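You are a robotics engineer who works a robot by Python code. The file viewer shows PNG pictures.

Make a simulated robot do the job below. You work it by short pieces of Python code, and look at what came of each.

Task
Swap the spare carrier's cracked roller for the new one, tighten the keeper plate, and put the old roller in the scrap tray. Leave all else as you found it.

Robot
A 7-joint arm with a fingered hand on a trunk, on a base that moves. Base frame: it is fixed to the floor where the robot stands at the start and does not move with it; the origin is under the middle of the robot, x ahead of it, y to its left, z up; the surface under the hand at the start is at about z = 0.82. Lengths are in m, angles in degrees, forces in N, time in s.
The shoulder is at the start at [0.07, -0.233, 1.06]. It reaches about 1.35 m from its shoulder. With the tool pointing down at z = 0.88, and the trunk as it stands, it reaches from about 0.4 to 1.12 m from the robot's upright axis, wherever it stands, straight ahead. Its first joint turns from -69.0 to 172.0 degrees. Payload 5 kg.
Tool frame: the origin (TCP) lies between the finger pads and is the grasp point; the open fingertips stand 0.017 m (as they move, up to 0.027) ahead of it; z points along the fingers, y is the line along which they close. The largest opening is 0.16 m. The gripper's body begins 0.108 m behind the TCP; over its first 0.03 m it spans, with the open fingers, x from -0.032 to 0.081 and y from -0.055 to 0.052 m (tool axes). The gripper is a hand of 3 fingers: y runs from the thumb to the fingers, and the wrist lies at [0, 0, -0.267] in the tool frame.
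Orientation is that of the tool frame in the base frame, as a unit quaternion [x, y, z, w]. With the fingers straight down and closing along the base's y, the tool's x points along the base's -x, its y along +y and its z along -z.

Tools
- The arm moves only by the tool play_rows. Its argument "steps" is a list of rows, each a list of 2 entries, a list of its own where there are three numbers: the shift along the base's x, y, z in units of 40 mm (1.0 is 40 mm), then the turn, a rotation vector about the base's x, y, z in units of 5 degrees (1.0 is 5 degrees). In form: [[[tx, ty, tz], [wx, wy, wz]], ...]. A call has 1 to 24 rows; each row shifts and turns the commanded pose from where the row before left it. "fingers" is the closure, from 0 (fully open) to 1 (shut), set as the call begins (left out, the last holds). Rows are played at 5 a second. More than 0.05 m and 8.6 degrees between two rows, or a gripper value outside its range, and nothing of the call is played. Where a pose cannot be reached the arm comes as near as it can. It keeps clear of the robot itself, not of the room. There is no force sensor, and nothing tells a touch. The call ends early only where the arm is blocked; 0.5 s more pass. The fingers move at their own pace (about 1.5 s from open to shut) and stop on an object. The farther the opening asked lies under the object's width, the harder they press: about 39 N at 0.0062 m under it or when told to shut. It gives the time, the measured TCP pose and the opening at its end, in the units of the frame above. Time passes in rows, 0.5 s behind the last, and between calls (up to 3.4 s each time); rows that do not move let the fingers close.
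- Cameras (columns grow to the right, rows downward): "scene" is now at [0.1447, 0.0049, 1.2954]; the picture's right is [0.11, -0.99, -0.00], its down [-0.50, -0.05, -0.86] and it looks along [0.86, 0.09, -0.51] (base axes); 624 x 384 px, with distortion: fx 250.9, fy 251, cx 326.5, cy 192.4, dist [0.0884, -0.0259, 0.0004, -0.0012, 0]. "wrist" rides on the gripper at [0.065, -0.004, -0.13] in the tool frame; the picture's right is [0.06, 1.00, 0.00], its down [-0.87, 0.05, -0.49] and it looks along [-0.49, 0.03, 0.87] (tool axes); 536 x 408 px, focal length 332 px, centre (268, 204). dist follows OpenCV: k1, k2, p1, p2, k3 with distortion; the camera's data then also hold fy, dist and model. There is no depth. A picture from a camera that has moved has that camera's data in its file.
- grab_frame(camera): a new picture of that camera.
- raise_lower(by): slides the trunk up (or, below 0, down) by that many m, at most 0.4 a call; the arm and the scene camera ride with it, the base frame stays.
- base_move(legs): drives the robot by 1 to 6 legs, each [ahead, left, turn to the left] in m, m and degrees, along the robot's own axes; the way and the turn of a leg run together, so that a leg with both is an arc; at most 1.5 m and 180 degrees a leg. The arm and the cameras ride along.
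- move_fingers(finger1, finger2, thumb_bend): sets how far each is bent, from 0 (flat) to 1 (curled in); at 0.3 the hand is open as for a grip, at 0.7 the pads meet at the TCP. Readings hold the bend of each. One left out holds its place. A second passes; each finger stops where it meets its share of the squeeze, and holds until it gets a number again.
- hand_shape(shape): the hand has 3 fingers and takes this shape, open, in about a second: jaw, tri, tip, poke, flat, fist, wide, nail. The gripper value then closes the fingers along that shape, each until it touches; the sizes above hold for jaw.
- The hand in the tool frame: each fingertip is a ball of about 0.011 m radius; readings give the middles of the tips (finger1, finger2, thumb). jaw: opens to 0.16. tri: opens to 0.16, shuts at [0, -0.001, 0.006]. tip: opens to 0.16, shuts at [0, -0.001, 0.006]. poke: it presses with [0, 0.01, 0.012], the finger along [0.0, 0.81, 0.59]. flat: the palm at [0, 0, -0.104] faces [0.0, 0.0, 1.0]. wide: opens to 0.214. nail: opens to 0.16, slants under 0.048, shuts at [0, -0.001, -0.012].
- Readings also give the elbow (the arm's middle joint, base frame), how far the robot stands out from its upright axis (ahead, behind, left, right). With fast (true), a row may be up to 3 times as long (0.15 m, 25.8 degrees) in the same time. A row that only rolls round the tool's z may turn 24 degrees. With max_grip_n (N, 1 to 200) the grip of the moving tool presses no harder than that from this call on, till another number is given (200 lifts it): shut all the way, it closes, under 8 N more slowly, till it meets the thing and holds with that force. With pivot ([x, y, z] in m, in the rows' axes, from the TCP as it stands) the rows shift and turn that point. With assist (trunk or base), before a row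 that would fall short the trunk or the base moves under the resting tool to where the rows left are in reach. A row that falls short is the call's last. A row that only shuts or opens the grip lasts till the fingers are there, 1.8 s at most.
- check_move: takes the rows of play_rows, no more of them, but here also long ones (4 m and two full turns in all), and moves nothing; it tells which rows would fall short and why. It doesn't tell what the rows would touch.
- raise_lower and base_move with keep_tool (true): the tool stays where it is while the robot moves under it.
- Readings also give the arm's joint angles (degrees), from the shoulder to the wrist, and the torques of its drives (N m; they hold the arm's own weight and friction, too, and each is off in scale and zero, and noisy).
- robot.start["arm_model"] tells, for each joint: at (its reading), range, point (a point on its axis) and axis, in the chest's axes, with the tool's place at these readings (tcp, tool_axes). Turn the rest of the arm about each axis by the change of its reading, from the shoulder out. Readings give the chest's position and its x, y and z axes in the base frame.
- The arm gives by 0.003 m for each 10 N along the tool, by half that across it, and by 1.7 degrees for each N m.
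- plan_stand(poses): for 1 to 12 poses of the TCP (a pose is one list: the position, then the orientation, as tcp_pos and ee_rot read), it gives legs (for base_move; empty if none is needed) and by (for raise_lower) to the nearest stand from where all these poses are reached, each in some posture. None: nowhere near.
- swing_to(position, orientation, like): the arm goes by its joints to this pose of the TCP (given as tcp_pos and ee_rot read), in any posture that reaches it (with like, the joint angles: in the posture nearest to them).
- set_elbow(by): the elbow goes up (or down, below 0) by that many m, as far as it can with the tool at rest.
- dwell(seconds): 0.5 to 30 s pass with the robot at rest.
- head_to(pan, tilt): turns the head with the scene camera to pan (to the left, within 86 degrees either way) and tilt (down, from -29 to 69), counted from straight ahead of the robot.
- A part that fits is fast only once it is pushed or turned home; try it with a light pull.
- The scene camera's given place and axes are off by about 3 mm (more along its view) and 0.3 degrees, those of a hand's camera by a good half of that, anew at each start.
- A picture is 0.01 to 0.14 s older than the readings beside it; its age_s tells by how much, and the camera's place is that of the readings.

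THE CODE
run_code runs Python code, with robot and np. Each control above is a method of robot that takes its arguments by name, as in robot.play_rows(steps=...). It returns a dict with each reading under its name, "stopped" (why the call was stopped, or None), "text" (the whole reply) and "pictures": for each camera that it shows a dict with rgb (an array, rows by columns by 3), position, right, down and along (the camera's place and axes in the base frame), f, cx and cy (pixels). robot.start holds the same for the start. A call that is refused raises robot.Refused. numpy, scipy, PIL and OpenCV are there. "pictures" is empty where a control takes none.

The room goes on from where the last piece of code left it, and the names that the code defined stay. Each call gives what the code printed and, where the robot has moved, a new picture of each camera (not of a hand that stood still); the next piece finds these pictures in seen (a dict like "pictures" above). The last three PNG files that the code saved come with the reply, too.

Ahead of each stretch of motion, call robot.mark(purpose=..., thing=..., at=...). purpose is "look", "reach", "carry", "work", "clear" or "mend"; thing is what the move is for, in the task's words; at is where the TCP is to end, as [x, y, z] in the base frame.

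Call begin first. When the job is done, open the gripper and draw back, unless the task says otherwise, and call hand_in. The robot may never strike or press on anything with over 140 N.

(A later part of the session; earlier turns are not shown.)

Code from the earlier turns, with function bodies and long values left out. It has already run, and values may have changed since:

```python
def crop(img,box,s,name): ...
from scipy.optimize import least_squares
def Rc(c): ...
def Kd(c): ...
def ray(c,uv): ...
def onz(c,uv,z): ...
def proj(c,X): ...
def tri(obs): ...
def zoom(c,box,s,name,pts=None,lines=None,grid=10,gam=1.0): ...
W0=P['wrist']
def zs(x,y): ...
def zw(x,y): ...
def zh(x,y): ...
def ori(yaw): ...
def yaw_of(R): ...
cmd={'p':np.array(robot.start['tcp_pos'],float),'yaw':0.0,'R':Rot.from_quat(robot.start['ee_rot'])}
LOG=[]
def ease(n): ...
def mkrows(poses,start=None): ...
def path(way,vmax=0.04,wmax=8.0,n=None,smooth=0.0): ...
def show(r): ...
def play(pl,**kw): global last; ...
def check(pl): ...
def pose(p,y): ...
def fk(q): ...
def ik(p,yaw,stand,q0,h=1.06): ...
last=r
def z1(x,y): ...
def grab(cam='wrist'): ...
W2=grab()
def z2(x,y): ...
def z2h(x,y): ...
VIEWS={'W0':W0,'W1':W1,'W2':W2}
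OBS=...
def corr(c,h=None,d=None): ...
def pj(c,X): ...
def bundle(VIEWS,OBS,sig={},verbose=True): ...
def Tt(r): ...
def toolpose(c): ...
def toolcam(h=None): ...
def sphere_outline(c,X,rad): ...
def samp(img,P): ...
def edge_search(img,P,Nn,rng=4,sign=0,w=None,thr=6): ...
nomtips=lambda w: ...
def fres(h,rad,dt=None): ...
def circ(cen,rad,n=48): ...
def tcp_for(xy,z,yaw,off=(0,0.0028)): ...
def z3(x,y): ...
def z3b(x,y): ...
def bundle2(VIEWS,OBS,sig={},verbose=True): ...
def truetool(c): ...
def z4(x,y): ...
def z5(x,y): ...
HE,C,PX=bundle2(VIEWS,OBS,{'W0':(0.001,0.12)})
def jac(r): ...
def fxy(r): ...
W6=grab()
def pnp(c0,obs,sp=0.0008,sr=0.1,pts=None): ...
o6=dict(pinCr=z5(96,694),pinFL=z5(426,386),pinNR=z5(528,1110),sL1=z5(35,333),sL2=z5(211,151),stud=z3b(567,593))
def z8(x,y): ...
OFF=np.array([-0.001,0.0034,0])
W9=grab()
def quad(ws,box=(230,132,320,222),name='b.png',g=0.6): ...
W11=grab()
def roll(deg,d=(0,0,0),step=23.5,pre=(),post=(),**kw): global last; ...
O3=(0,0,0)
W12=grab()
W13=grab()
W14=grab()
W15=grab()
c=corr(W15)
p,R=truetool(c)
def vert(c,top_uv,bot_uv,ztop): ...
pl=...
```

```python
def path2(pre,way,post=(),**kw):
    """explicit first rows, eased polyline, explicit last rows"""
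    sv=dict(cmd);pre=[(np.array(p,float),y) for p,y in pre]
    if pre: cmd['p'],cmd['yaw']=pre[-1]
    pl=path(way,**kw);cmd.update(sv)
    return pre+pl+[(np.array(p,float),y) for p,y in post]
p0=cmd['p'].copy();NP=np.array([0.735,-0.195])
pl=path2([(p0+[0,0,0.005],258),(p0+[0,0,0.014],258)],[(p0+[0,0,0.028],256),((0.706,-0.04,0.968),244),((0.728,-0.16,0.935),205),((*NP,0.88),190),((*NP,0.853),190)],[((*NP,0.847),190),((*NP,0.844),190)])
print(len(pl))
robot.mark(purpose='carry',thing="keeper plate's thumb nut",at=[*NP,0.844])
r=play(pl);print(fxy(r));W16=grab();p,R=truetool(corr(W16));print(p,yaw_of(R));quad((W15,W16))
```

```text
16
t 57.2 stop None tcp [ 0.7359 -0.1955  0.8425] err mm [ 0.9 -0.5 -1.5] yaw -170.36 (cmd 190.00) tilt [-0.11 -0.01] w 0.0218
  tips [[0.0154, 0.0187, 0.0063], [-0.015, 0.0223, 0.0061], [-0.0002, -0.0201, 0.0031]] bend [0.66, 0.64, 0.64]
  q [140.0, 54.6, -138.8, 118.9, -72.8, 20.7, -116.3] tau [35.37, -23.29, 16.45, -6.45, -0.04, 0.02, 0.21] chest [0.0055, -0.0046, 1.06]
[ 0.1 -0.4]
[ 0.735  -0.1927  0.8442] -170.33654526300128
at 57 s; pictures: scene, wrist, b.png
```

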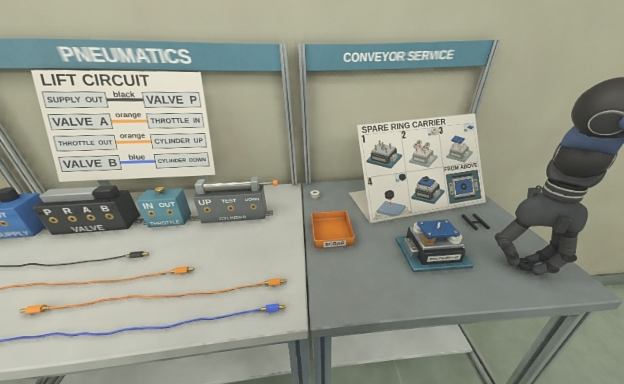

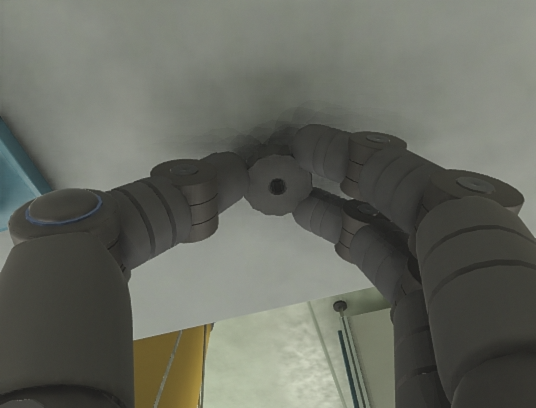

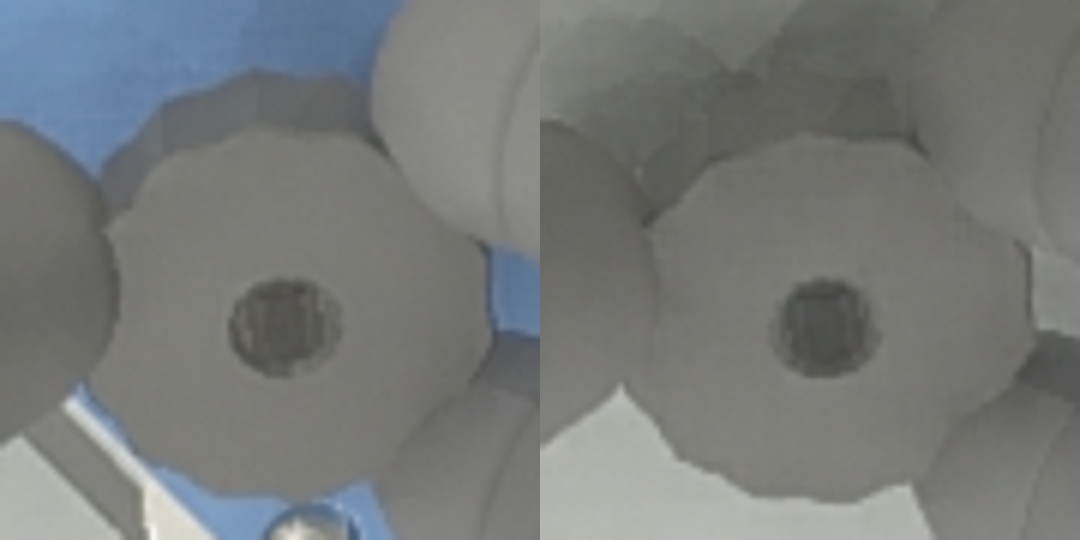

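```python
def fz(r0,r1):
    J=jac(r1);d=np.array(r1['joint torques'])-np.array(r0['joint torques']);w=1/np.array([.5,.4,.3,.4,.12,.12,.1])
    return np.round(np.linalg.lstsq(J[:6,:3]*w[:6,None],(d*w)[:6],rcond=None)[0],1)
ra=last;r=play([((*NP,0.842),190)]);print('dF',fz(ra,r));W16b=grab();p,R=truetool(corr(W16b));print(p,yaw_of(R))
```

```text
t 57.8 stop None tcp [ 0.7361 -0.1943  0.8409] err mm [ 1.1  0.7 -1.1] yaw -170.36 (cmd 190.00) tilt [-0.12  0.1 ] w 0.0218
  tips [[0.0154, 0.0187, 0.0063], [-0.015, 0.0223, 0.0061], [-0.0002, -0.0201, 0.0031]] bend [0.66, 0.64, 0.64]
  q [139.8, 54.5, -138.7, 118.9, -72.6, 20.5, -116.1] tau [35.02, -23.59, 16.6, -6.87, 0.05, 0.14, 0.2] chest [0.0054, -0.0044, 1.06]
dF [-0.1  0.4  0. ]
[ 0.7352 -0.1931  0.8417] -170.40166301116147
at 58 s; pictures: scene, wrist
```

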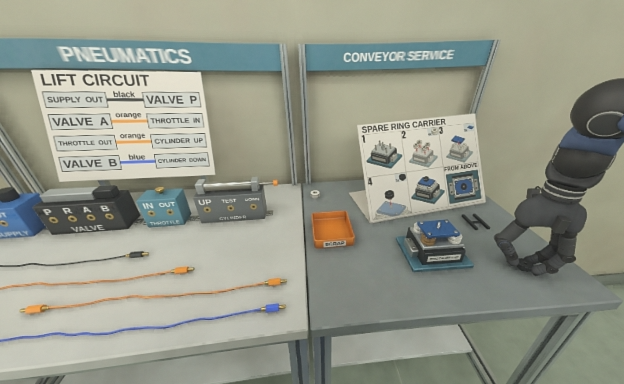

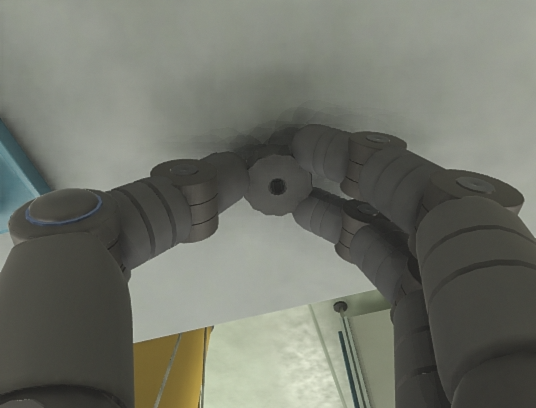

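```python
ra=last;r=play([((*NP,0.840),190)]);print('dF',fz(ra,r));W16c=grab();p,R=truetool(corr(W16c));print(p,yaw_of(R));quad((W16,W16b,W16c),box=(200,90,350,240),g=0.5)
```

```text
t 58.3 stop None tcp [ 0.7361 -0.1942  0.8405] err mm [1.1 0.8 0.5] yaw -170.36 (cmd 190.00) tilt [-0.12  0.1 ] w 0.0221
  tips [[0.0154, 0.0187, 0.0063], [-0.015, 0.0223, 0.0061], [-0.0002, -0.0201, 0.0031]] bend [0.66, 0.65, 0.64]
  q [139.7, 54.5, -138.7, 118.9, -72.6, 20.4, -116.1] tau [32.11, -23.18, 15.23, -5.1, 0.02, 0.1, 0.17] chest [0.0051, -0.0043, 1.0601]
dF [-0.4  0.2 -4.4]
[ 0.7352 -0.193   0.8413] -170.39566772885055
at 58 s; pictures: scene, wrist, b.png
```

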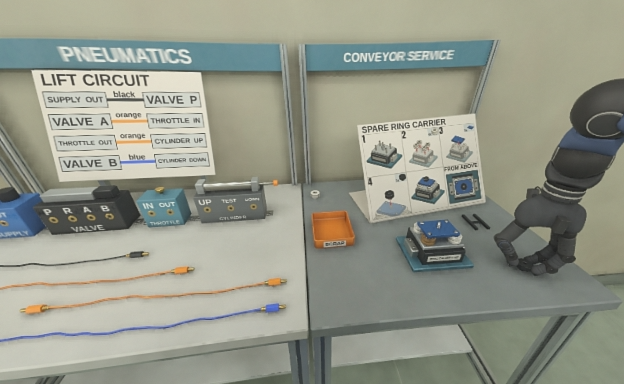

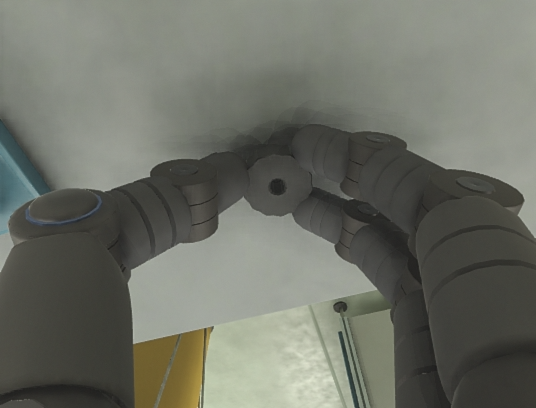

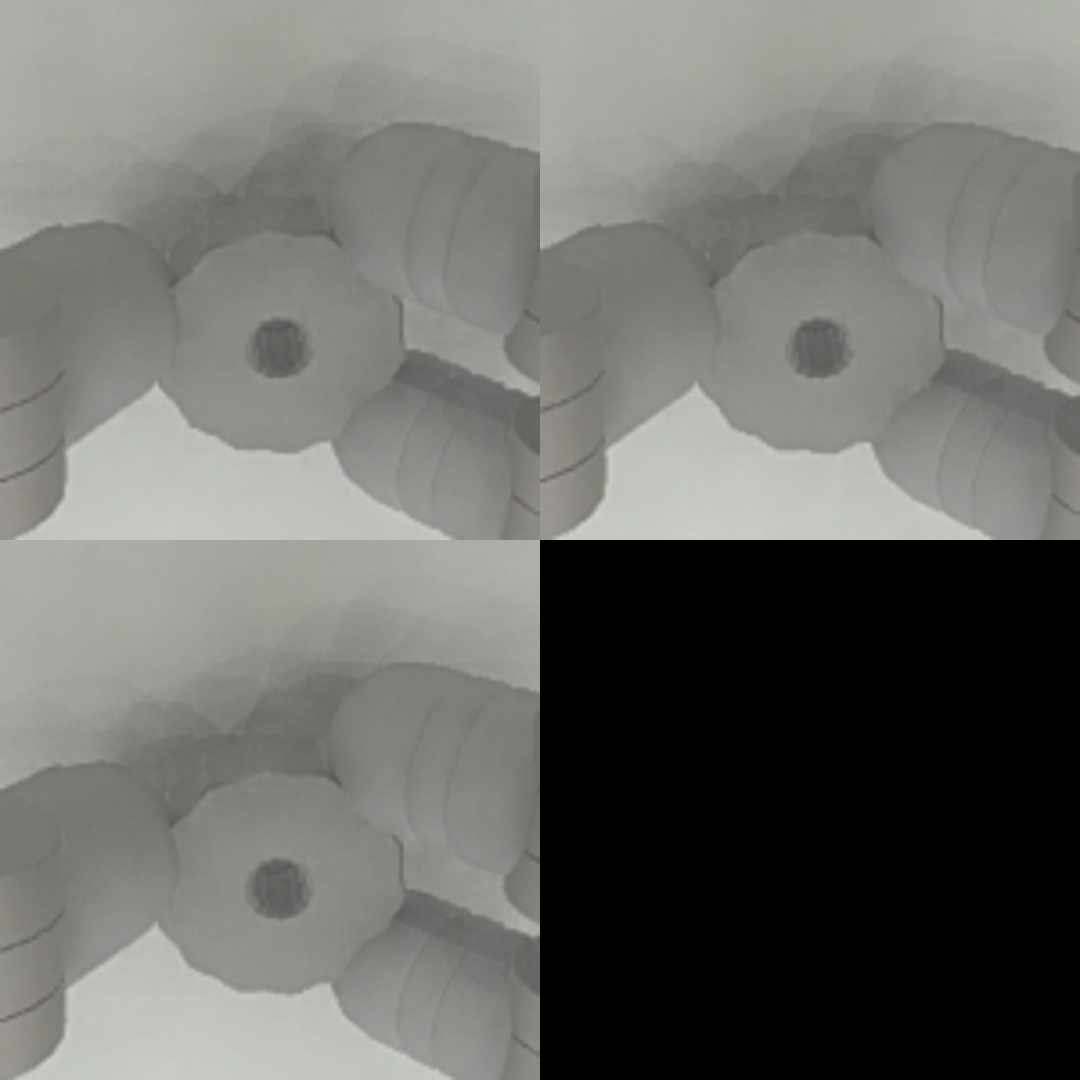

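```python
ZNUT=0.8412;Wnut=W16c
pins=np.array([PX[k] for k in ('pinCr','pinFL','pinFR','pinNR')]);CC=pins.mean(0)
U=(pins[0]+pins[1]-pins[2]-pins[3])/2;V=(pins[1]+pins[2]-pins[0]-pins[3])/2
print(CC,np.linalg.norm(U),np.linalg.norm(V),np.degrees(np.arctan2(U[1],U[0])),np.degrees(np.arctan2(V[1],V[0])))
U/=np.linalg.norm(U);V/=np.linalg.norm(V)
for k in ('cCr','cFL','cFR','cNR'): print(k,(PX[k]-CC)@U,(PX[k]-CC)@V)
# crack kinks on the old roller's top
print(tri([(C['W3'],z3(82,371)),(C['W4'],z4(324,230)),(C['W2'],z2(277,322)),(C['W1'],z1(868,388))]))
print(tri([(C['W3'],z3(32,489)),(C['W4'],z4(204,304)),(C['W2'],z2(187,410)),(C['W1'],z1(802,322)),(C['W0'],zw(1013,432))]))
for zt in (0.898,):
    for v,box,sc,nm in (('W0',(400,80,520,195),9,'a.png'),('W3',(180,35,345,150),7,'b.png')):
        L=[pj(C[v],circ(np.r_[p[:2],z],0.0165)) for p in pins for z in (zt,zt-0.015)]
        cs=np.array([PX[k] for k in ('cCr','cFL','cFR','cNR','cCr')]);L+=[pj(C[v],cs),pj(C[v],cs-[0,0,0.005])]
        zoom(VIEWS[v],box,sc,nm,lines=L)
```

```text
[ 0.6998 -0.0008  0.9075] 0.0636991515031879 0.04161955425671587 120.64106628619837 30.717409281591546
cCr 0.03958971453643544 -0.027585269856440914
cFL 0.03958872891221665 0.02756517233506855
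cFR -0.03921620460362405 0.0274949271675743
cNR -0.03952125954160765 -0.027707847017155524
(array([0.6565, 0.0235, 0.8955]), [array([1.4, 0.5]), array([-0.1,  1.2]), array([-0. ,  0.8]), array([ 1.3, -1.1])])
(array([0.6537, 0.0118, 0.8975]), [array([-0.2,  0.3]), array([0.1, 0.1]), array([-0.1, -0.3]), array([0. , 0.2]), array([-0.1, -0.1])])
at 58 s; pictures: a.png, b.png
```

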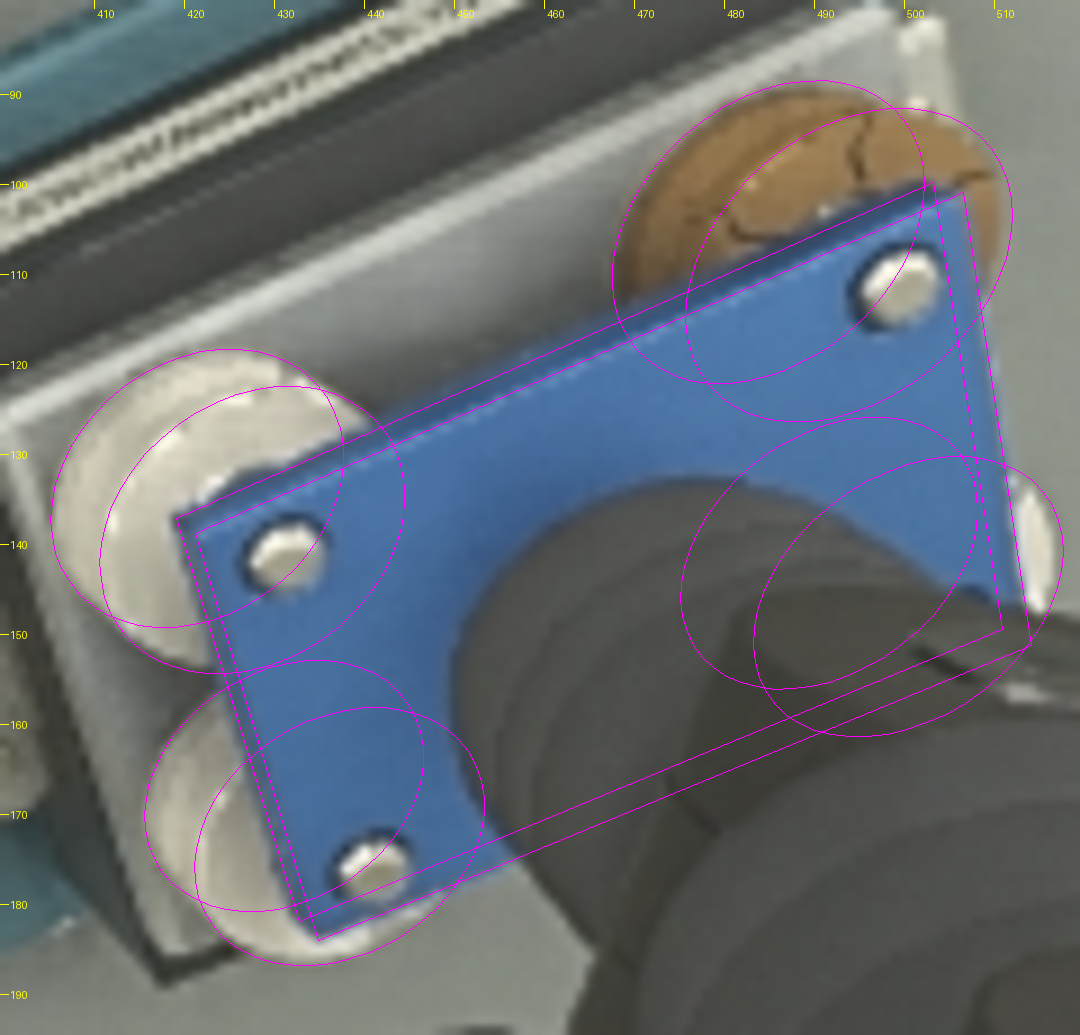

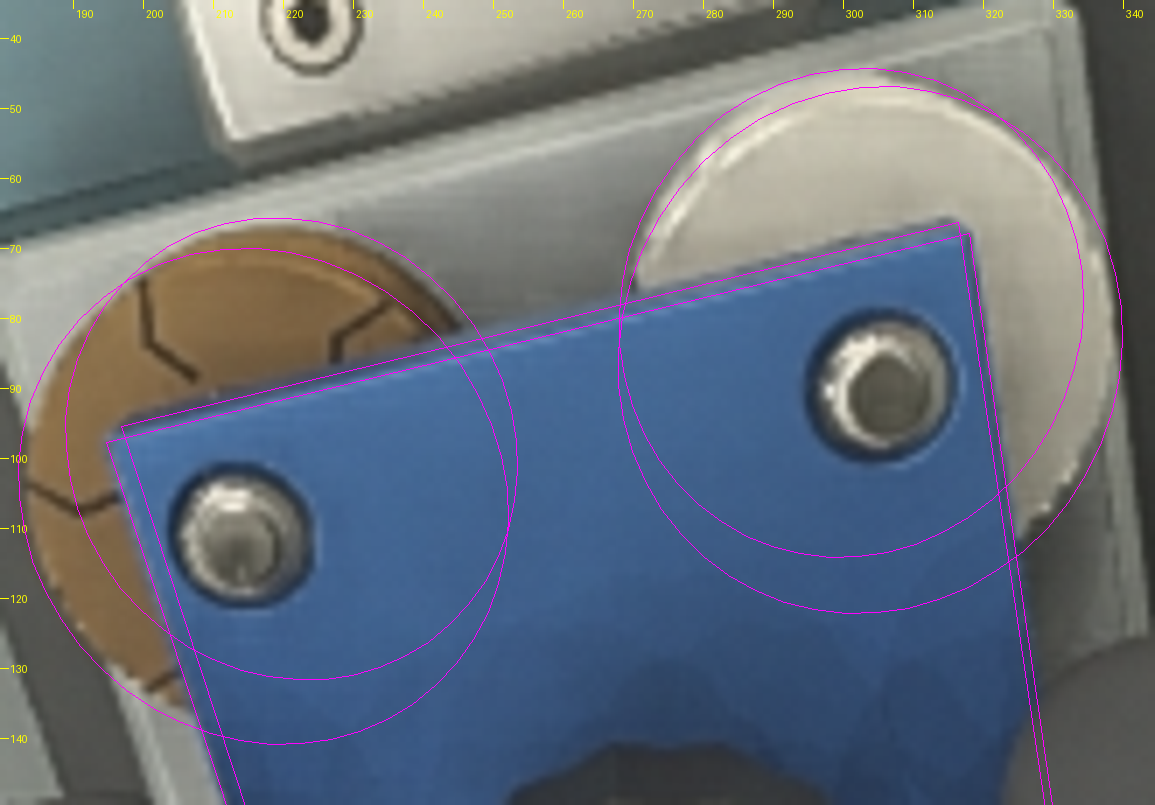

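```python
YP=120.7
p0=cmd['p'].copy()
pl=path2([(p0+[0,0,0.0015],190),(p0+[0,0,0.005],190),(p0+[0,0,0.018],190)],[(p0+[0,0,0.05],184),((0.725,-0.15,0.955),165),((0.703,-0.03,0.965),128),((*CC[:2],0.955),YP)])
print(len(pl))
robot.mark(purpose='reach',thing="keeper plate",at=[*CC[:2],0.9105])
r=play(pl,fingers=0.74);W17=grab();c=corr(W17);p,R=truetool(c);print(p,yaw_of(R))
zoom(W17,(170,10,380,250),5,'a.png',pts=pj(c,np.array([PX[k] for k in PX])),gam=0.75)
S17=grab('scene');zoom(S17,(490,235,600,295),9,'b.png')
```

```text
14
t 61.6 stop None tcp [0.6994 0.0009 0.9566] err mm [-0.4  1.7  1.6] yaw 120.51 (cmd 120.70) tilt [0.21 0.14] w 0.0424
  tips [[0.0153, 0.032, 0.0058], [-0.0146, 0.0305, 0.0061], [0.0003, -0.0329, 0.0058]] bend [0.6, 0.6, 0.59]
  q [137.0, 38.1, -121.6, 115.9, -74.5, 31.4, -30.6] tau [39.37, -12.33, 15.28, -9.59, 0.08, 0.07, 0.14] chest [0.0052, -0.003, 1.0585]
[0.6998 0.0017 0.9579] 120.34704403994337
at 62 s; pictures: scene, wrist, a.png, b.png
```

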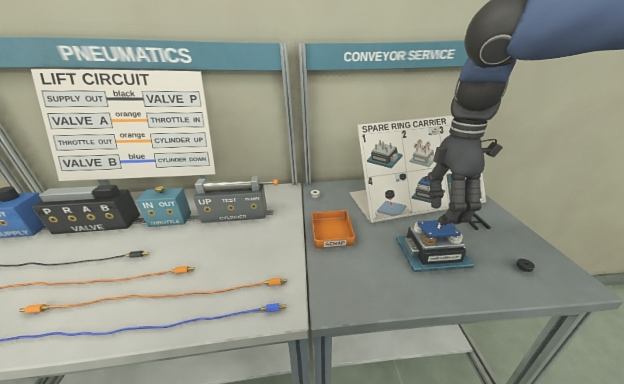

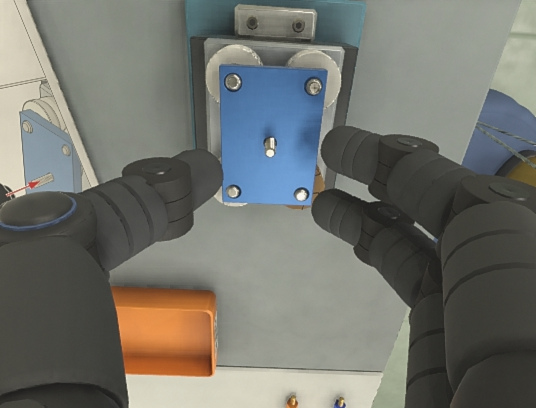

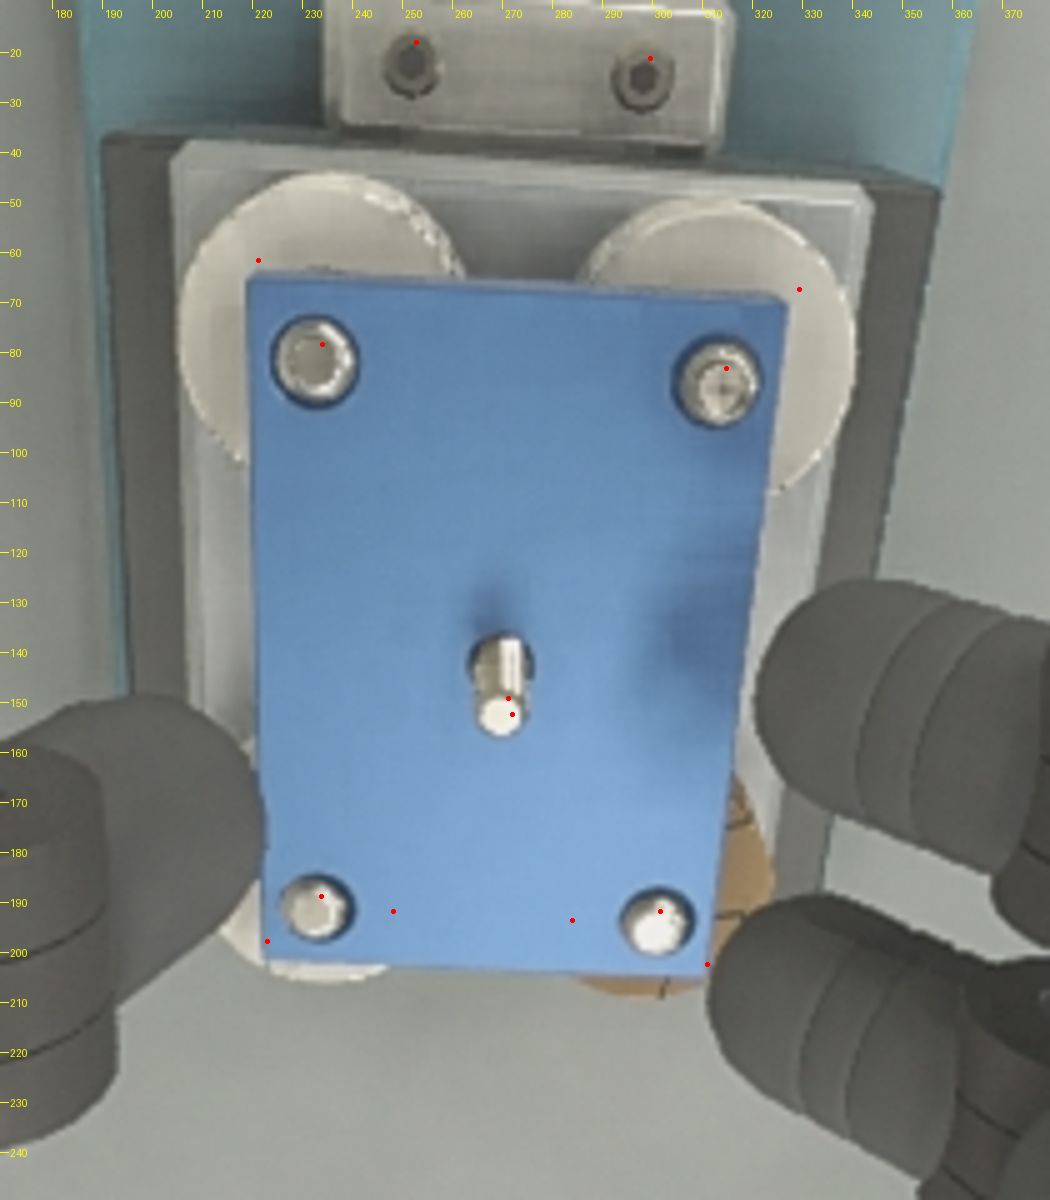

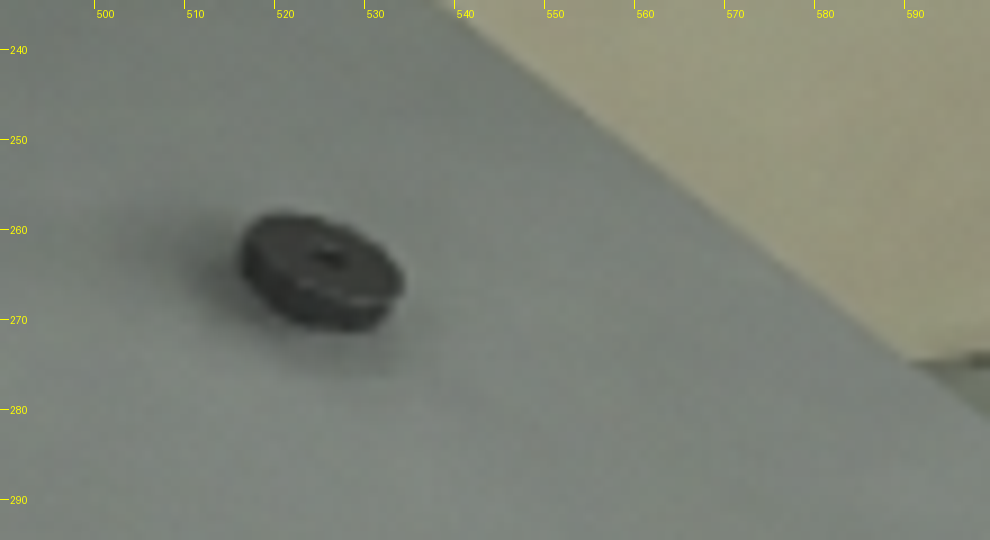

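```python
o17=dict(pinFR=z8(311,360),pinNR=z8(721,388),pinFL=z8(317,913),pinCr=z8(655,930),sR2=z8(411,61),sR1=z8(642,77),stud=z8(500,716))
c17=pnp(W17,o17,sp=0.0015,sr=0.15)
for k,uv in dict(cFR=z8(247,281),cNR=z8(788,305),cFL=z8(263,959),cCr=z8(708,977)).items():
    X_=onz(c17,uv,0.9057);print(k,(X_-CC)@U,(X_-CC)@V)
print(cmd['p'])
```

```text
pnp d [-0.23 -1.21 -0.95] [-0.19 -0.15 -0.02] res 0.76 tool [0.6999 0.0001 0.9566] yaw 120.33 [0.25 0.02] stud in tool [ 0.55  0.78 34.91]
cFR -0.03907843200581841 0.027876185342810694
cNR -0.03985254358364479 -0.027214339304974713
cFL 0.03969725621415575 0.027374171387558748
cCr 0.039157117022052615 -0.028361747178108365
[ 0.6998 -0.0008  0.955 ]
at 62 s; pictures: none, as the robot has not moved
```

```python
g=np.array([0.6998,-0.0013,0.9100])
r=play(path([(g,YP+0.2)],vmax=0.014),fingers=0.53);W18=grab();c=corr(W18);p,R=truetool(c);print(p,yaw_of(R))
zoom(W18,(170,10,380,270),4,'a.png',pts=pj(c,np.array([PX[k] for k in PX])),gam=0.75)
```

```text
t 63.0 stop None tcp [ 0.6995 -0.0018  0.9092] err mm [-0.3 -0.5 -0.8] yaw 120.67 (cmd 120.90) tilt [0.21 0.14] w 0.0744
  tips [[0.0152, 0.0476, 0.0058], [-0.0149, 0.048, 0.0057], [0.0005, -0.0486, 0.0049]] bend [0.51, 0.51, 0.51]
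  q [134.0, 38.7, -122.8, 117.8, -71.9, 27.5, -28.9] tau [41.65, -11.66, 15.48, -8.15, 0.15, -0.02, 0.14] chest [0.0054, -0.0029, 1.0587]
[ 0.6998 -0.0007  0.9101] 120.53091520253865
at 63 s; pictures: scene, wrist, a.png
```

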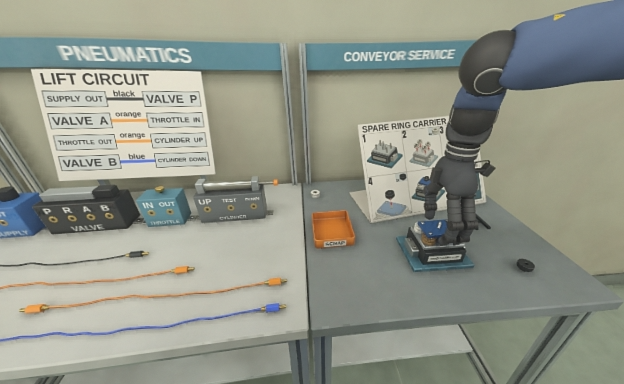

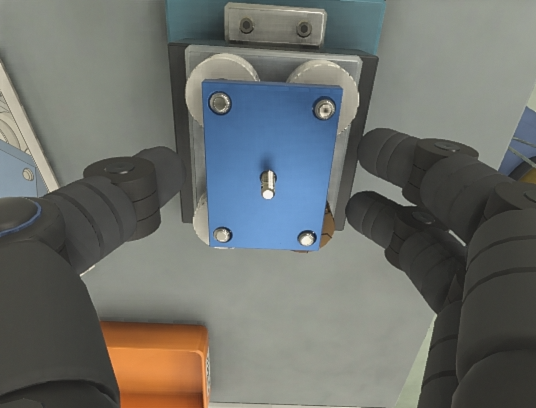

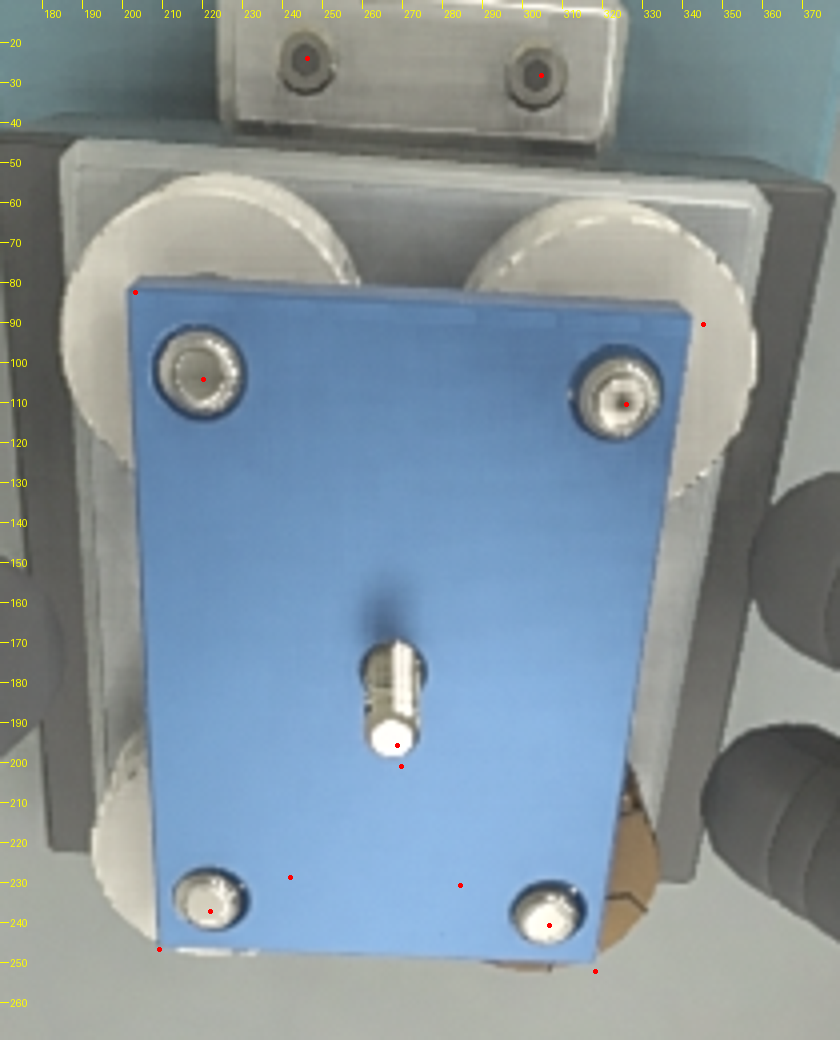

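```python
def z18(x,y): return np.array((170+x/4-.5,10+y/4-.5))
o18=dict(pinFR=z18(197,375),pinNR=z18(620,402),pinFL=z18(209,905),pinCr=z18(544,920),sR2=z18(304,59),sR1=z18(537,77),stud=z18(392,738))
c18=pnp(W18,o18,sp=0.0015,sr=0.15)
VIEWS['W17']=W17;VIEWS['W18']=W18;VIEWS['W6']=W6
for v,o in (('W17',o17),('W18',o18),('W6',o6)):
    for k,uv in o.items(): OBS[k][v]=uv
sg={v:(0.0009,0.12) for v in VIEWS}
HE2,C2,PX2=bundle2(VIEWS,OBS,sg)
```

```text
pnp d [-0.62 -0.15  1.41] [-0.06 -0.09  0.02] res 0.67 tool [ 0.6994 -0.001   0.9114] yaw 120.55 [0.16 0.07] stud in tool [ -0.05  -0.38 -10.34]
cost 55.996012364253346 HE mm [-0.7722  1.6251  0.5223] deg [-0.2688  0.06    0.2027] sd [0.3804 0.3754 0.4762] [0.1178 0.104  0.1135] [0.0102 0.0116]
W0 [ 0.35  0.25 -0.04] [ 0.047  0.006 -0.005]
W1 [-0.36  0.25  0.27] [-0.008  0.024  0.036]
W2 [ 0.08 -0.25  0.43] [-0.036 -0.037  0.061]
W3 [ 0.35  0.15 -0.02] [ 0.026 -0.068  0.085]
W4 [ 0.15  0.17 -0.65] [-0.018 -0.051 -0.022]
W5 [0.07 0.2  0.12] [ 0.078  0.065 -0.114]
W17 [ 0.13 -1.2  -0.96] [-0.121 -0.067 -0.025]
W18 [-0.33 -0.09  1.31] [0.009 0.    0.005]
W6 [-0.45  0.33 -0.34] [-0.006  0.026 -0.019]
pinCr [0.6658 0.0162 0.9076] sd [0.4 0.4 0.8] {'W0': [-0.0, 0.1], 'W1': [-0.1, 0.2], 'W2': [-0.0, 0.2], 'W3': [-0.3, -0.1], 'W4': [0.0, -0.0], 'W17': [-0.1, -0.2], 'W18': [0.2, 0.1], 'W6': [0.1, -0.3]}
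pinNR [ 0.6981 -0.0386  0.9076] sd [0.4 0.4 0.8] {'W0': [-0.1, 0.2], 'W1': [0.2, 0.0], 'W2': [0.0, -0.4], 'W3': [-0.1, 0.0], 'W5': [0.3, -0.0], 'W17': [-0.3, -0.2], 'W18': [-0.2, -0.0], 'W6': [-0.0, 0.3]}
pinFR [ 0.7343 -0.0174  0.9075] sd [0.4 0.4 0.8] {'W0': [-0.2, 0.2], 'W1': [0.1, -0.1], 'W2': [0.3, -0.0], 'W4': [0.1, 0.1], 'W5': [-0.5, -0.1], 'W17': [0.4, 0.4], 'W18': [0.2, -0.0]}
pinFL [0.7015 0.0375 0.9076] sd [0.4 0.4 0.8] {'W1': [-0.2, 0.0], 'W2': [-0.2, -0.2], 'W3': [-0.4, -0.2], 'W4': [0.1, 0.1], 'W5': [-0.2, -0.1], 'W17': [-0.4, 0.0], 'W18': [-0.3, -0.0], 'W6': [-0.2, 0.3]}
cCr [0.6559 0.0194 0.9062] sd [0.4 0.4 0.9] {'W0': [-0.3, -0.7], 'W1': [0.1, 0.0], 'W2': [0.3, -0.0], 'W3': [-0.0, 0.1]}
cNR [ 0.6962 -0.0487  0.9056] sd [0.4 0.4 0.9] {'W0': [0.7, 0.2], 'W1': [-0.3, -0.4], 'W2': [-0.4, 0.0], 'W3': [0.5, -0.0]}
cFR [ 0.7436 -0.0203  0.9058] sd [0.4 0.4 0.9] {'W0': [-0.0, 0.2], 'W1': [0.2, 0.1], 'W2': [-0.2, -0.0]}
cFL [0.7034 0.0475 0.9058] sd [0.4 0.4 0.9] {'W1': [0.2, 0.2], 'W2': [-0.2, -0.1], 'W3': [0.1, 0.1]}
nut [ 0.6993 -0.0005  0.9258] sd [0.4 0.4 1. ] {'W1': [0.1, -0.0], 'W2': [-0.1, 0.0], 'W3': [0.1, 0.0]}
stud [ 0.6998 -0.0006  0.9217] sd [0.3 0.4 0.8] {'W1': [0.1, -0.0], 'W2': [0.3, 0.7], 'W3': [0.1, 0.1], 'W4': [-0.1, -0.2], 'W5': [0.1, -0.1], 'W17': [0.2, 0.1], 'W18': [0.1, 0.1], 'W6': [0.1, -0.3]}
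sL1 [0.6579 0.0427 0.8603] sd [0.4 0.4 1.1] {'W1': [0.1, -0.2], 'W2': [0.0, -0.1], 'W3': [0.1, 0.0], 'W4': [0.1, 0.1], 'W6': [-0.0, 0.1]}
sL2 [0.6818 0.0568 0.8604] sd [0.4 0.5 1.1] {'W1': [-0.0, -0.2], 'W2': [-0.1, -0.1], 'W3': [0.2, -0.0], 'W4': [-0.1, 0.1], 'W6': [-0.0, -0.1]}
sR1 [ 0.7177 -0.0582  0.8603] sd [0.4 0.4 1.1] {'W0': [0.1, -0.1], 'W1': [-0.0, 0.2], 'W5': [0.1, 0.2], 'W17': [0.2, -0.1], 'W18': [-0.1, -0.2]}
sR2 [ 0.7419 -0.0441  0.8603] sd [0.4 0.4 1.1] {'W0': [0.0, -0.0], 'W1': [-0.2, 0.1], 'W5': [0.1, 0.1], 'W17': [-0.2, -0.1], 'W18': [0.1, 0.0]}
H1n [ 0.8512 -0.1098  0.8304] sd [1.  0.7 1.5] {'W0': [-0.1, -0.7], 'W2': [0.3, 0.2]}
H1f [ 0.9107 -0.0742  0.8303] sd [1.2 0.7 1.5] {'W0': [0.2, 0.2], 'W2': [-0.2, 0.0]}
H2n [ 0.8695 -0.1405  0.8306] sd [1.1 0.8 1.5] {'W0': [-0.4, -0.6], 'W2': [0.5, -0.1]}
H2f [ 0.9291 -0.1052  0.8303] sd [1.3 0.8 1.5] {'W0': [0.3, 0.4], 'W2': [-0.3, 0.0]}
at 63 s; pictures: none, as the robot has not moved
```

```python
HE,C,PX=HE2,C2,PX2
pins=np.array([PX[k] for k in ('pinCr','pinFL','pinFR','pinNR')]);CC=pins.mean(0)
g=cmd['p']+[0.0003,0.0002,-0.0017]
r=play([(g,cmd['yaw'])]*4,fingers=1.0,max_grip_n=15);print(fxy(r),fz(LOG[-2],r));W19=grab();c=corr(W19);p,R=truetool(c);print(p,yaw_of(R))
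zoom(W19,(170,10,380,270),4,'a.png',pts=pj(c,np.array([PX[k] for k in PX])),gam=0.75)
```

```text
t 64.3 stop None tcp [ 0.7    -0.0011  0.9082] err mm [-0.1 -0.  -0.1] yaw 120.67 (cmd 120.90) tilt [0.11 0.2 ] w 0.0521
  tips [[0.0153, 0.0371, 0.0067], [-0.015, 0.0375, 0.0069], [0.0001, -0.0386, 0.0054]] bend [0.57, 0.57, 0.57]
  q [133.9, 38.7, -122.8, 117.8, -71.8, 27.4, -28.9] tau [40.02, -11.8, 15.67, -8.74, 0.15, -0.03, 0.17] chest [0.0052, -0.0031, 1.0587]
[0.4 0.3] [ 0.3  0.3 -0.9]
[ 0.7004 -0.0014  0.9103] 120.45708328782023
at 64 s; pictures: scene, wrist, a.png
```

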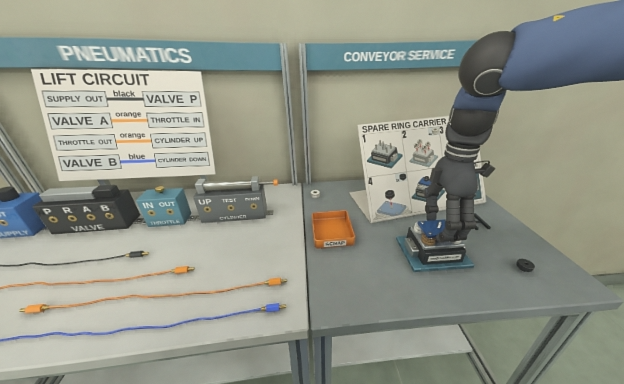

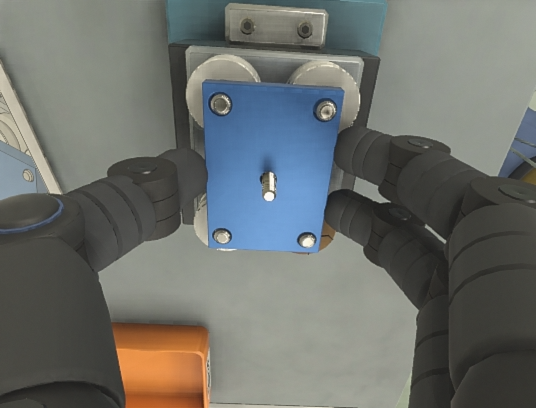

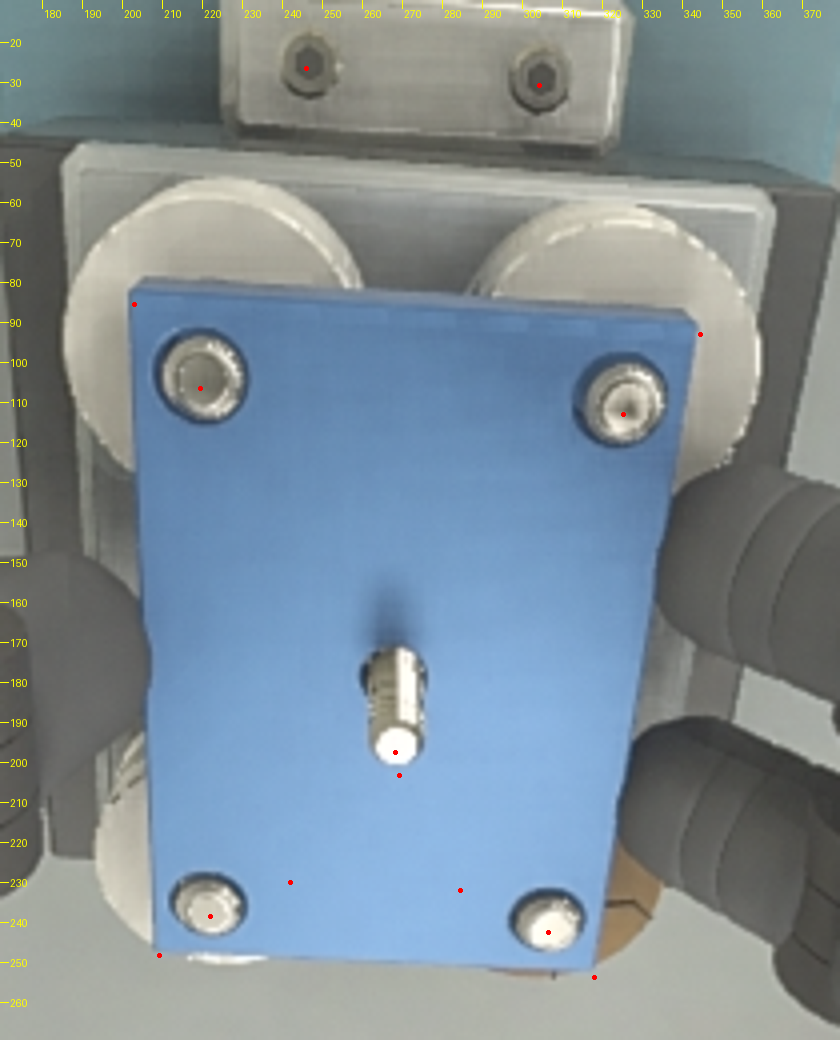

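```python
c19=pnp(W19,dict(pinFR=z18(200,380),pinNR=z18(628,408),pinFL=z18(209,909),pinCr=z18(547,927),sR2=z18(309,62),sR1=z18(540,78),stud=z18(396,746)),sp=0.0015,sr=0.15)
GP=cmd['p'].copy();r19=last
robot.mark(purpose='carry',thing="keeper plate",at=[0.890,-0.1075,0.841])
r=play([(GP+[0,0,dz],cmd['yaw']) for dz in (0.002,0.006,0.012,0.019,0.027,0.034,0.038)]);print(fxy(r),fz(r19,r));W20=grab();c=corr(W20);p,R=truetool(c);print(p,yaw_of(R))
zoom(W20,(170,10,380,270),4,'a.png',pts=pj(c,np.array([PX[k] for k in PX])),gam=0.75)
```

```text
pnp d [-0.16  0.57  0.04] [0.06 0.04 0.19] res 0.83 tool [ 0.7    -0.0008  0.9105] yaw 120.64 [0.06 0.25] stud in tool [ -0.27  -0.01 -11.28]
t 66.0 stop None tcp [ 0.7    -0.0001  0.9463] err mm [-0.1  1.   0. ] yaw 120.67 (cmd 120.90) tilt [0.17 0.3 ] w 0.0507
  tips [[0.0148, 0.0364, 0.0068], [-0.0151, 0.0362, 0.0068], [0.0001, -0.0368, 0.0046]] bend [0.57, 0.57, 0.57]
  q [136.6, 38.3, -122.3, 116.5, -73.5, 30.7, -30.2] tau [39.95, -12.29, 15.48, -9.43, -0.1, 0.12, 0.21] chest [0.0053, -0.0031, 1.0587]
[-0.2 -0.5] [-0.2 -0.6  0.4]
[ 0.7002 -0.0003  0.9466] 120.50588592932672
at 66 s; pictures: scene, wrist, a.png
```

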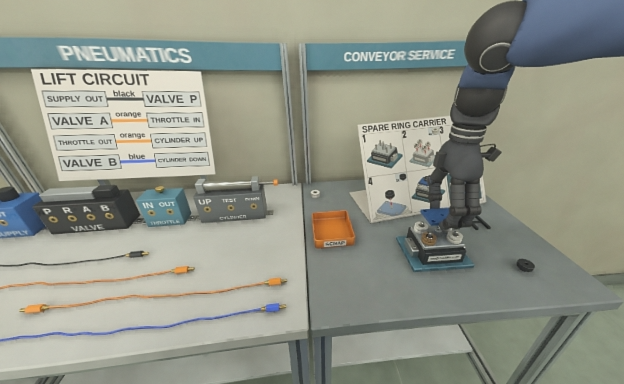

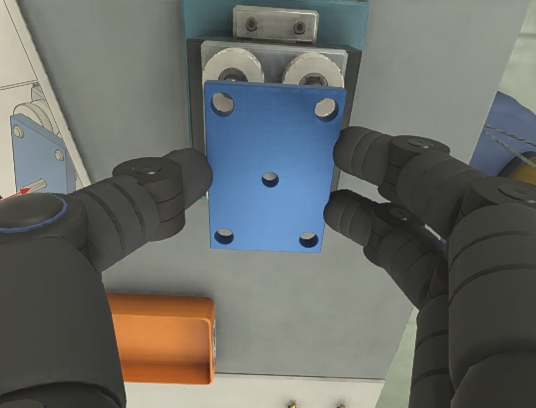

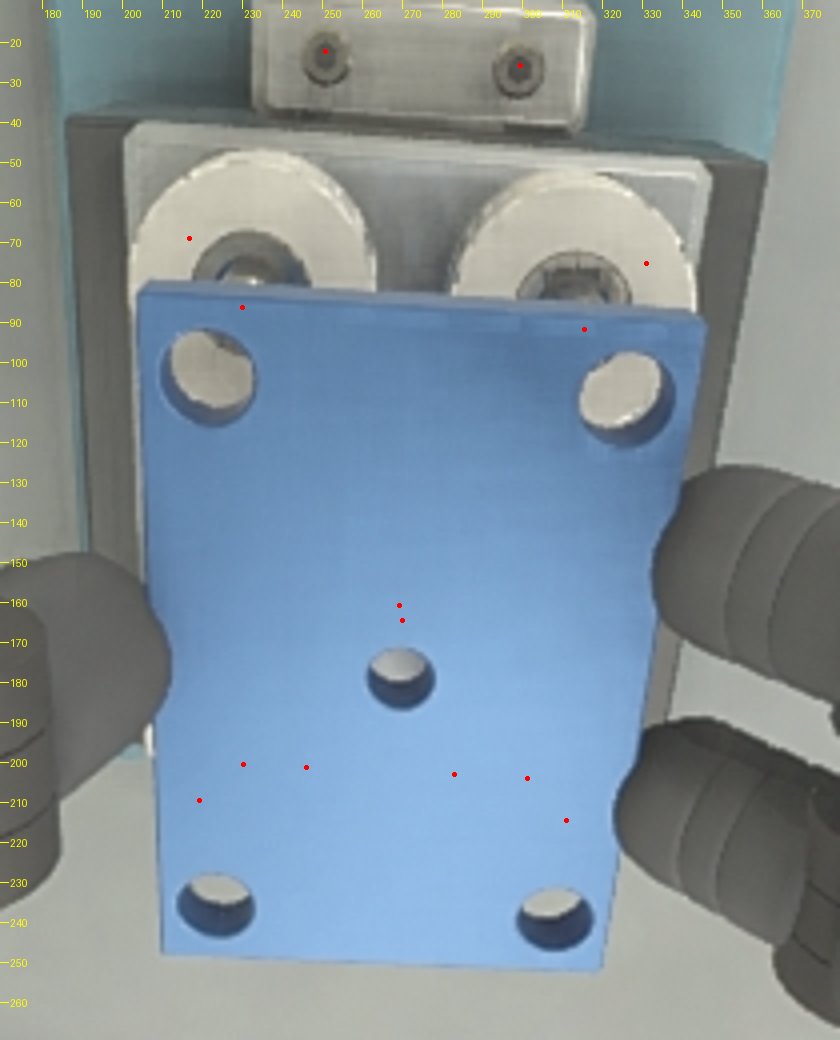

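```python
HC=np.mean([PX[k] for k in ('H1n','H1f','H2n','H2f')],0);print(HC)
YH=30.9
pl=path2([],[((0.735,-0.02,0.957),104),((0.84,-0.08,0.935),58),((0.885,-0.105,0.885),35),((*HC[:2],0.853),YH)],[((*HC[:2],0.846),YH),((*HC[:2],0.843),YH)]);print(len(pl))
r=play(pl);rH0=r;W21=grab();p,R=truetool(corr(W21));print(p,yaw_of(R))
```

```text
[ 0.8901 -0.1074  0.8304]
16
t 69.8 stop None tcp [ 0.8912 -0.1078  0.8412] err mm [ 1.1 -0.4 -1.8] yaw 30.60 (cmd 30.90) tilt [ 0.06 -0.22] w 0.0507
  tips [[0.0148, 0.0364, 0.0068], [-0.0151, 0.0362, 0.0068], [0.0001, -0.0368, 0.0046]] bend [0.57, 0.57, 0.57]
  q [125.2, 41.5, -129.8, 94.1, -73.6, 24.0, 34.3] tau [48.13, -14.03, 17.11, -7.23, -0.08, 0.15, 0.15] chest [0.0057, -0.0033, 1.0608]
[ 0.8915 -0.1081  0.8423] 30.493032776631193
at 70 s; pictures: scene, wrist
```

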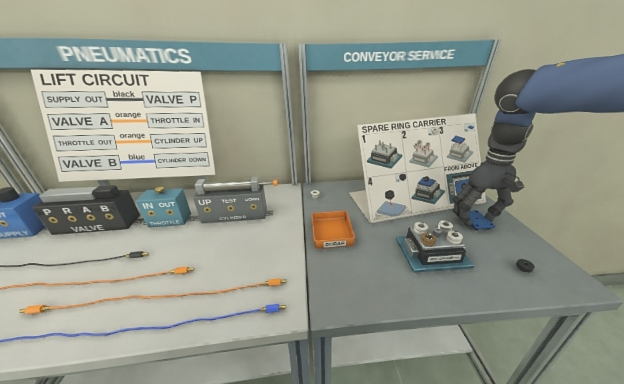

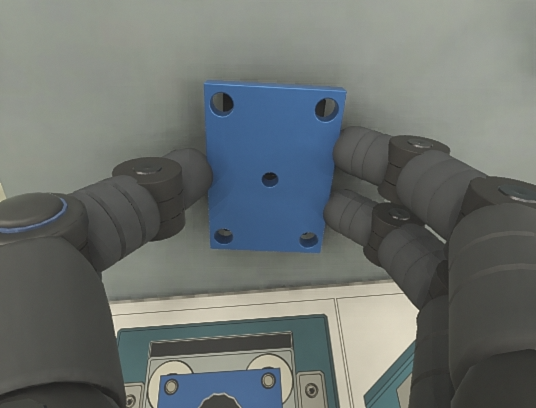

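```python
ra=last;r=play([((*HC[:2],0.841),YH)]);print('dF',fz(ra,r));W22=grab();p,R=truetool(corr(W22));print(p,yaw_of(R));quad((W21,W22),box=(180,60,380,270),g=0.6)
```

```text
t 70.3 stop None tcp [ 0.8908 -0.1072  0.8402] err mm [ 0.7  0.2 -0.8] yaw 30.60 (cmd 30.90) tilt [ 0.06 -0.22] w 0.0507
  tips [[0.0148, 0.0364, 0.0068], [-0.0151, 0.0362, 0.0068], [0.0001, -0.0368, 0.0046]] bend [0.57, 0.57, 0.57]
  q [125.1, 41.6, -129.8, 94.3, -73.5, 23.9, 34.5] tau [47.68, -14.12, 16.54, -7.63, 0.1, 0.03, 0.19] chest [0.0057, -0.0033, 1.0608]
dF [ 0.8  0.1 -1.1]
[ 0.8906 -0.1085  0.8408] 30.501792186302936
at 70 s; pictures: scene, wrist, b.png
```

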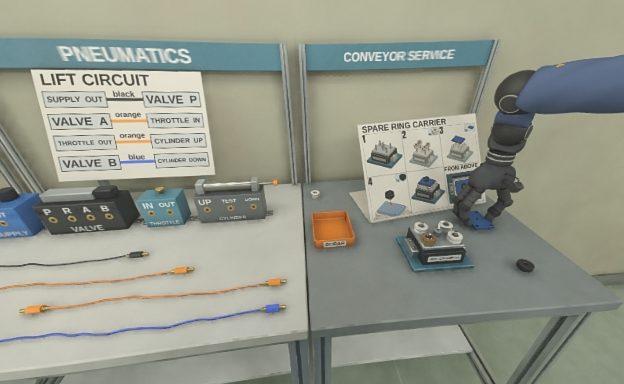

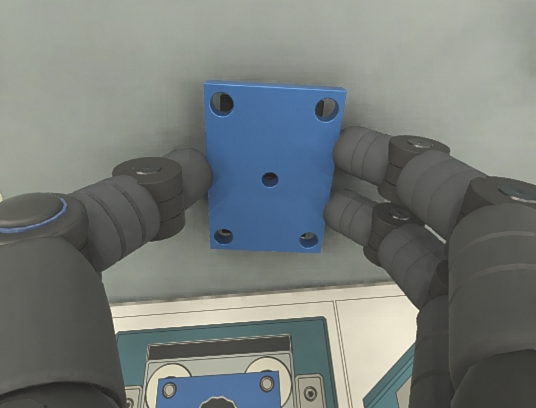

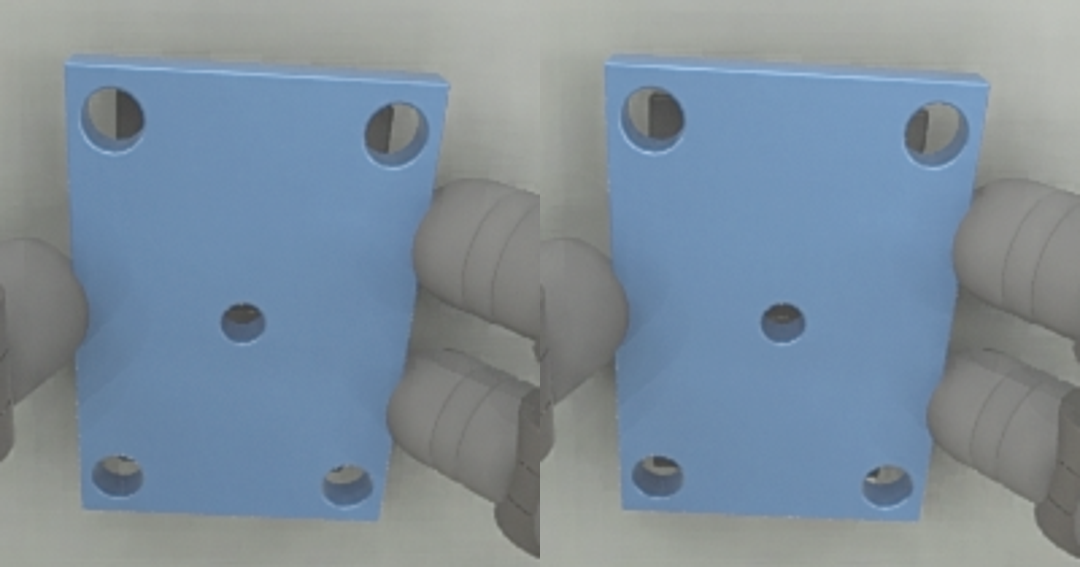

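```python
ra=last;r=play([((*HC[:2],0.8395),YH)]);print('dF',fz(ra,r));W23=grab();p,R=truetool(corr(W23));print(p,yaw_of(R));quad((W22,W23),box=(180,60,380,270),g=0.6)
```

```text
t 70.5 stop None tcp [ 0.8908 -0.1072  0.84  ] err mm [0.7 0.2 0.5] yaw 30.60 (cmd 30.90) tilt [ 0.06 -0.22] w 0.0507
  tips [[0.0148, 0.0364, 0.0068], [-0.0151, 0.0362, 0.0068], [0.0001, -0.0368, 0.0046]] bend [0.57, 0.57, 0.57]
  q [125.1, 41.6, -129.8, 94.3, -73.5, 23.9, 34.5] tau [46.67, -13.12, 16.77, -6.64, 0.08, 0.1, 0.22] chest [0.0057, -0.0033, 1.0608]
dF [-0.5  0.1 -0.7]
[ 0.8906 -0.1084  0.8407] 30.507527939200052
at 71 s; pictures: scene, wrist, b.png
```

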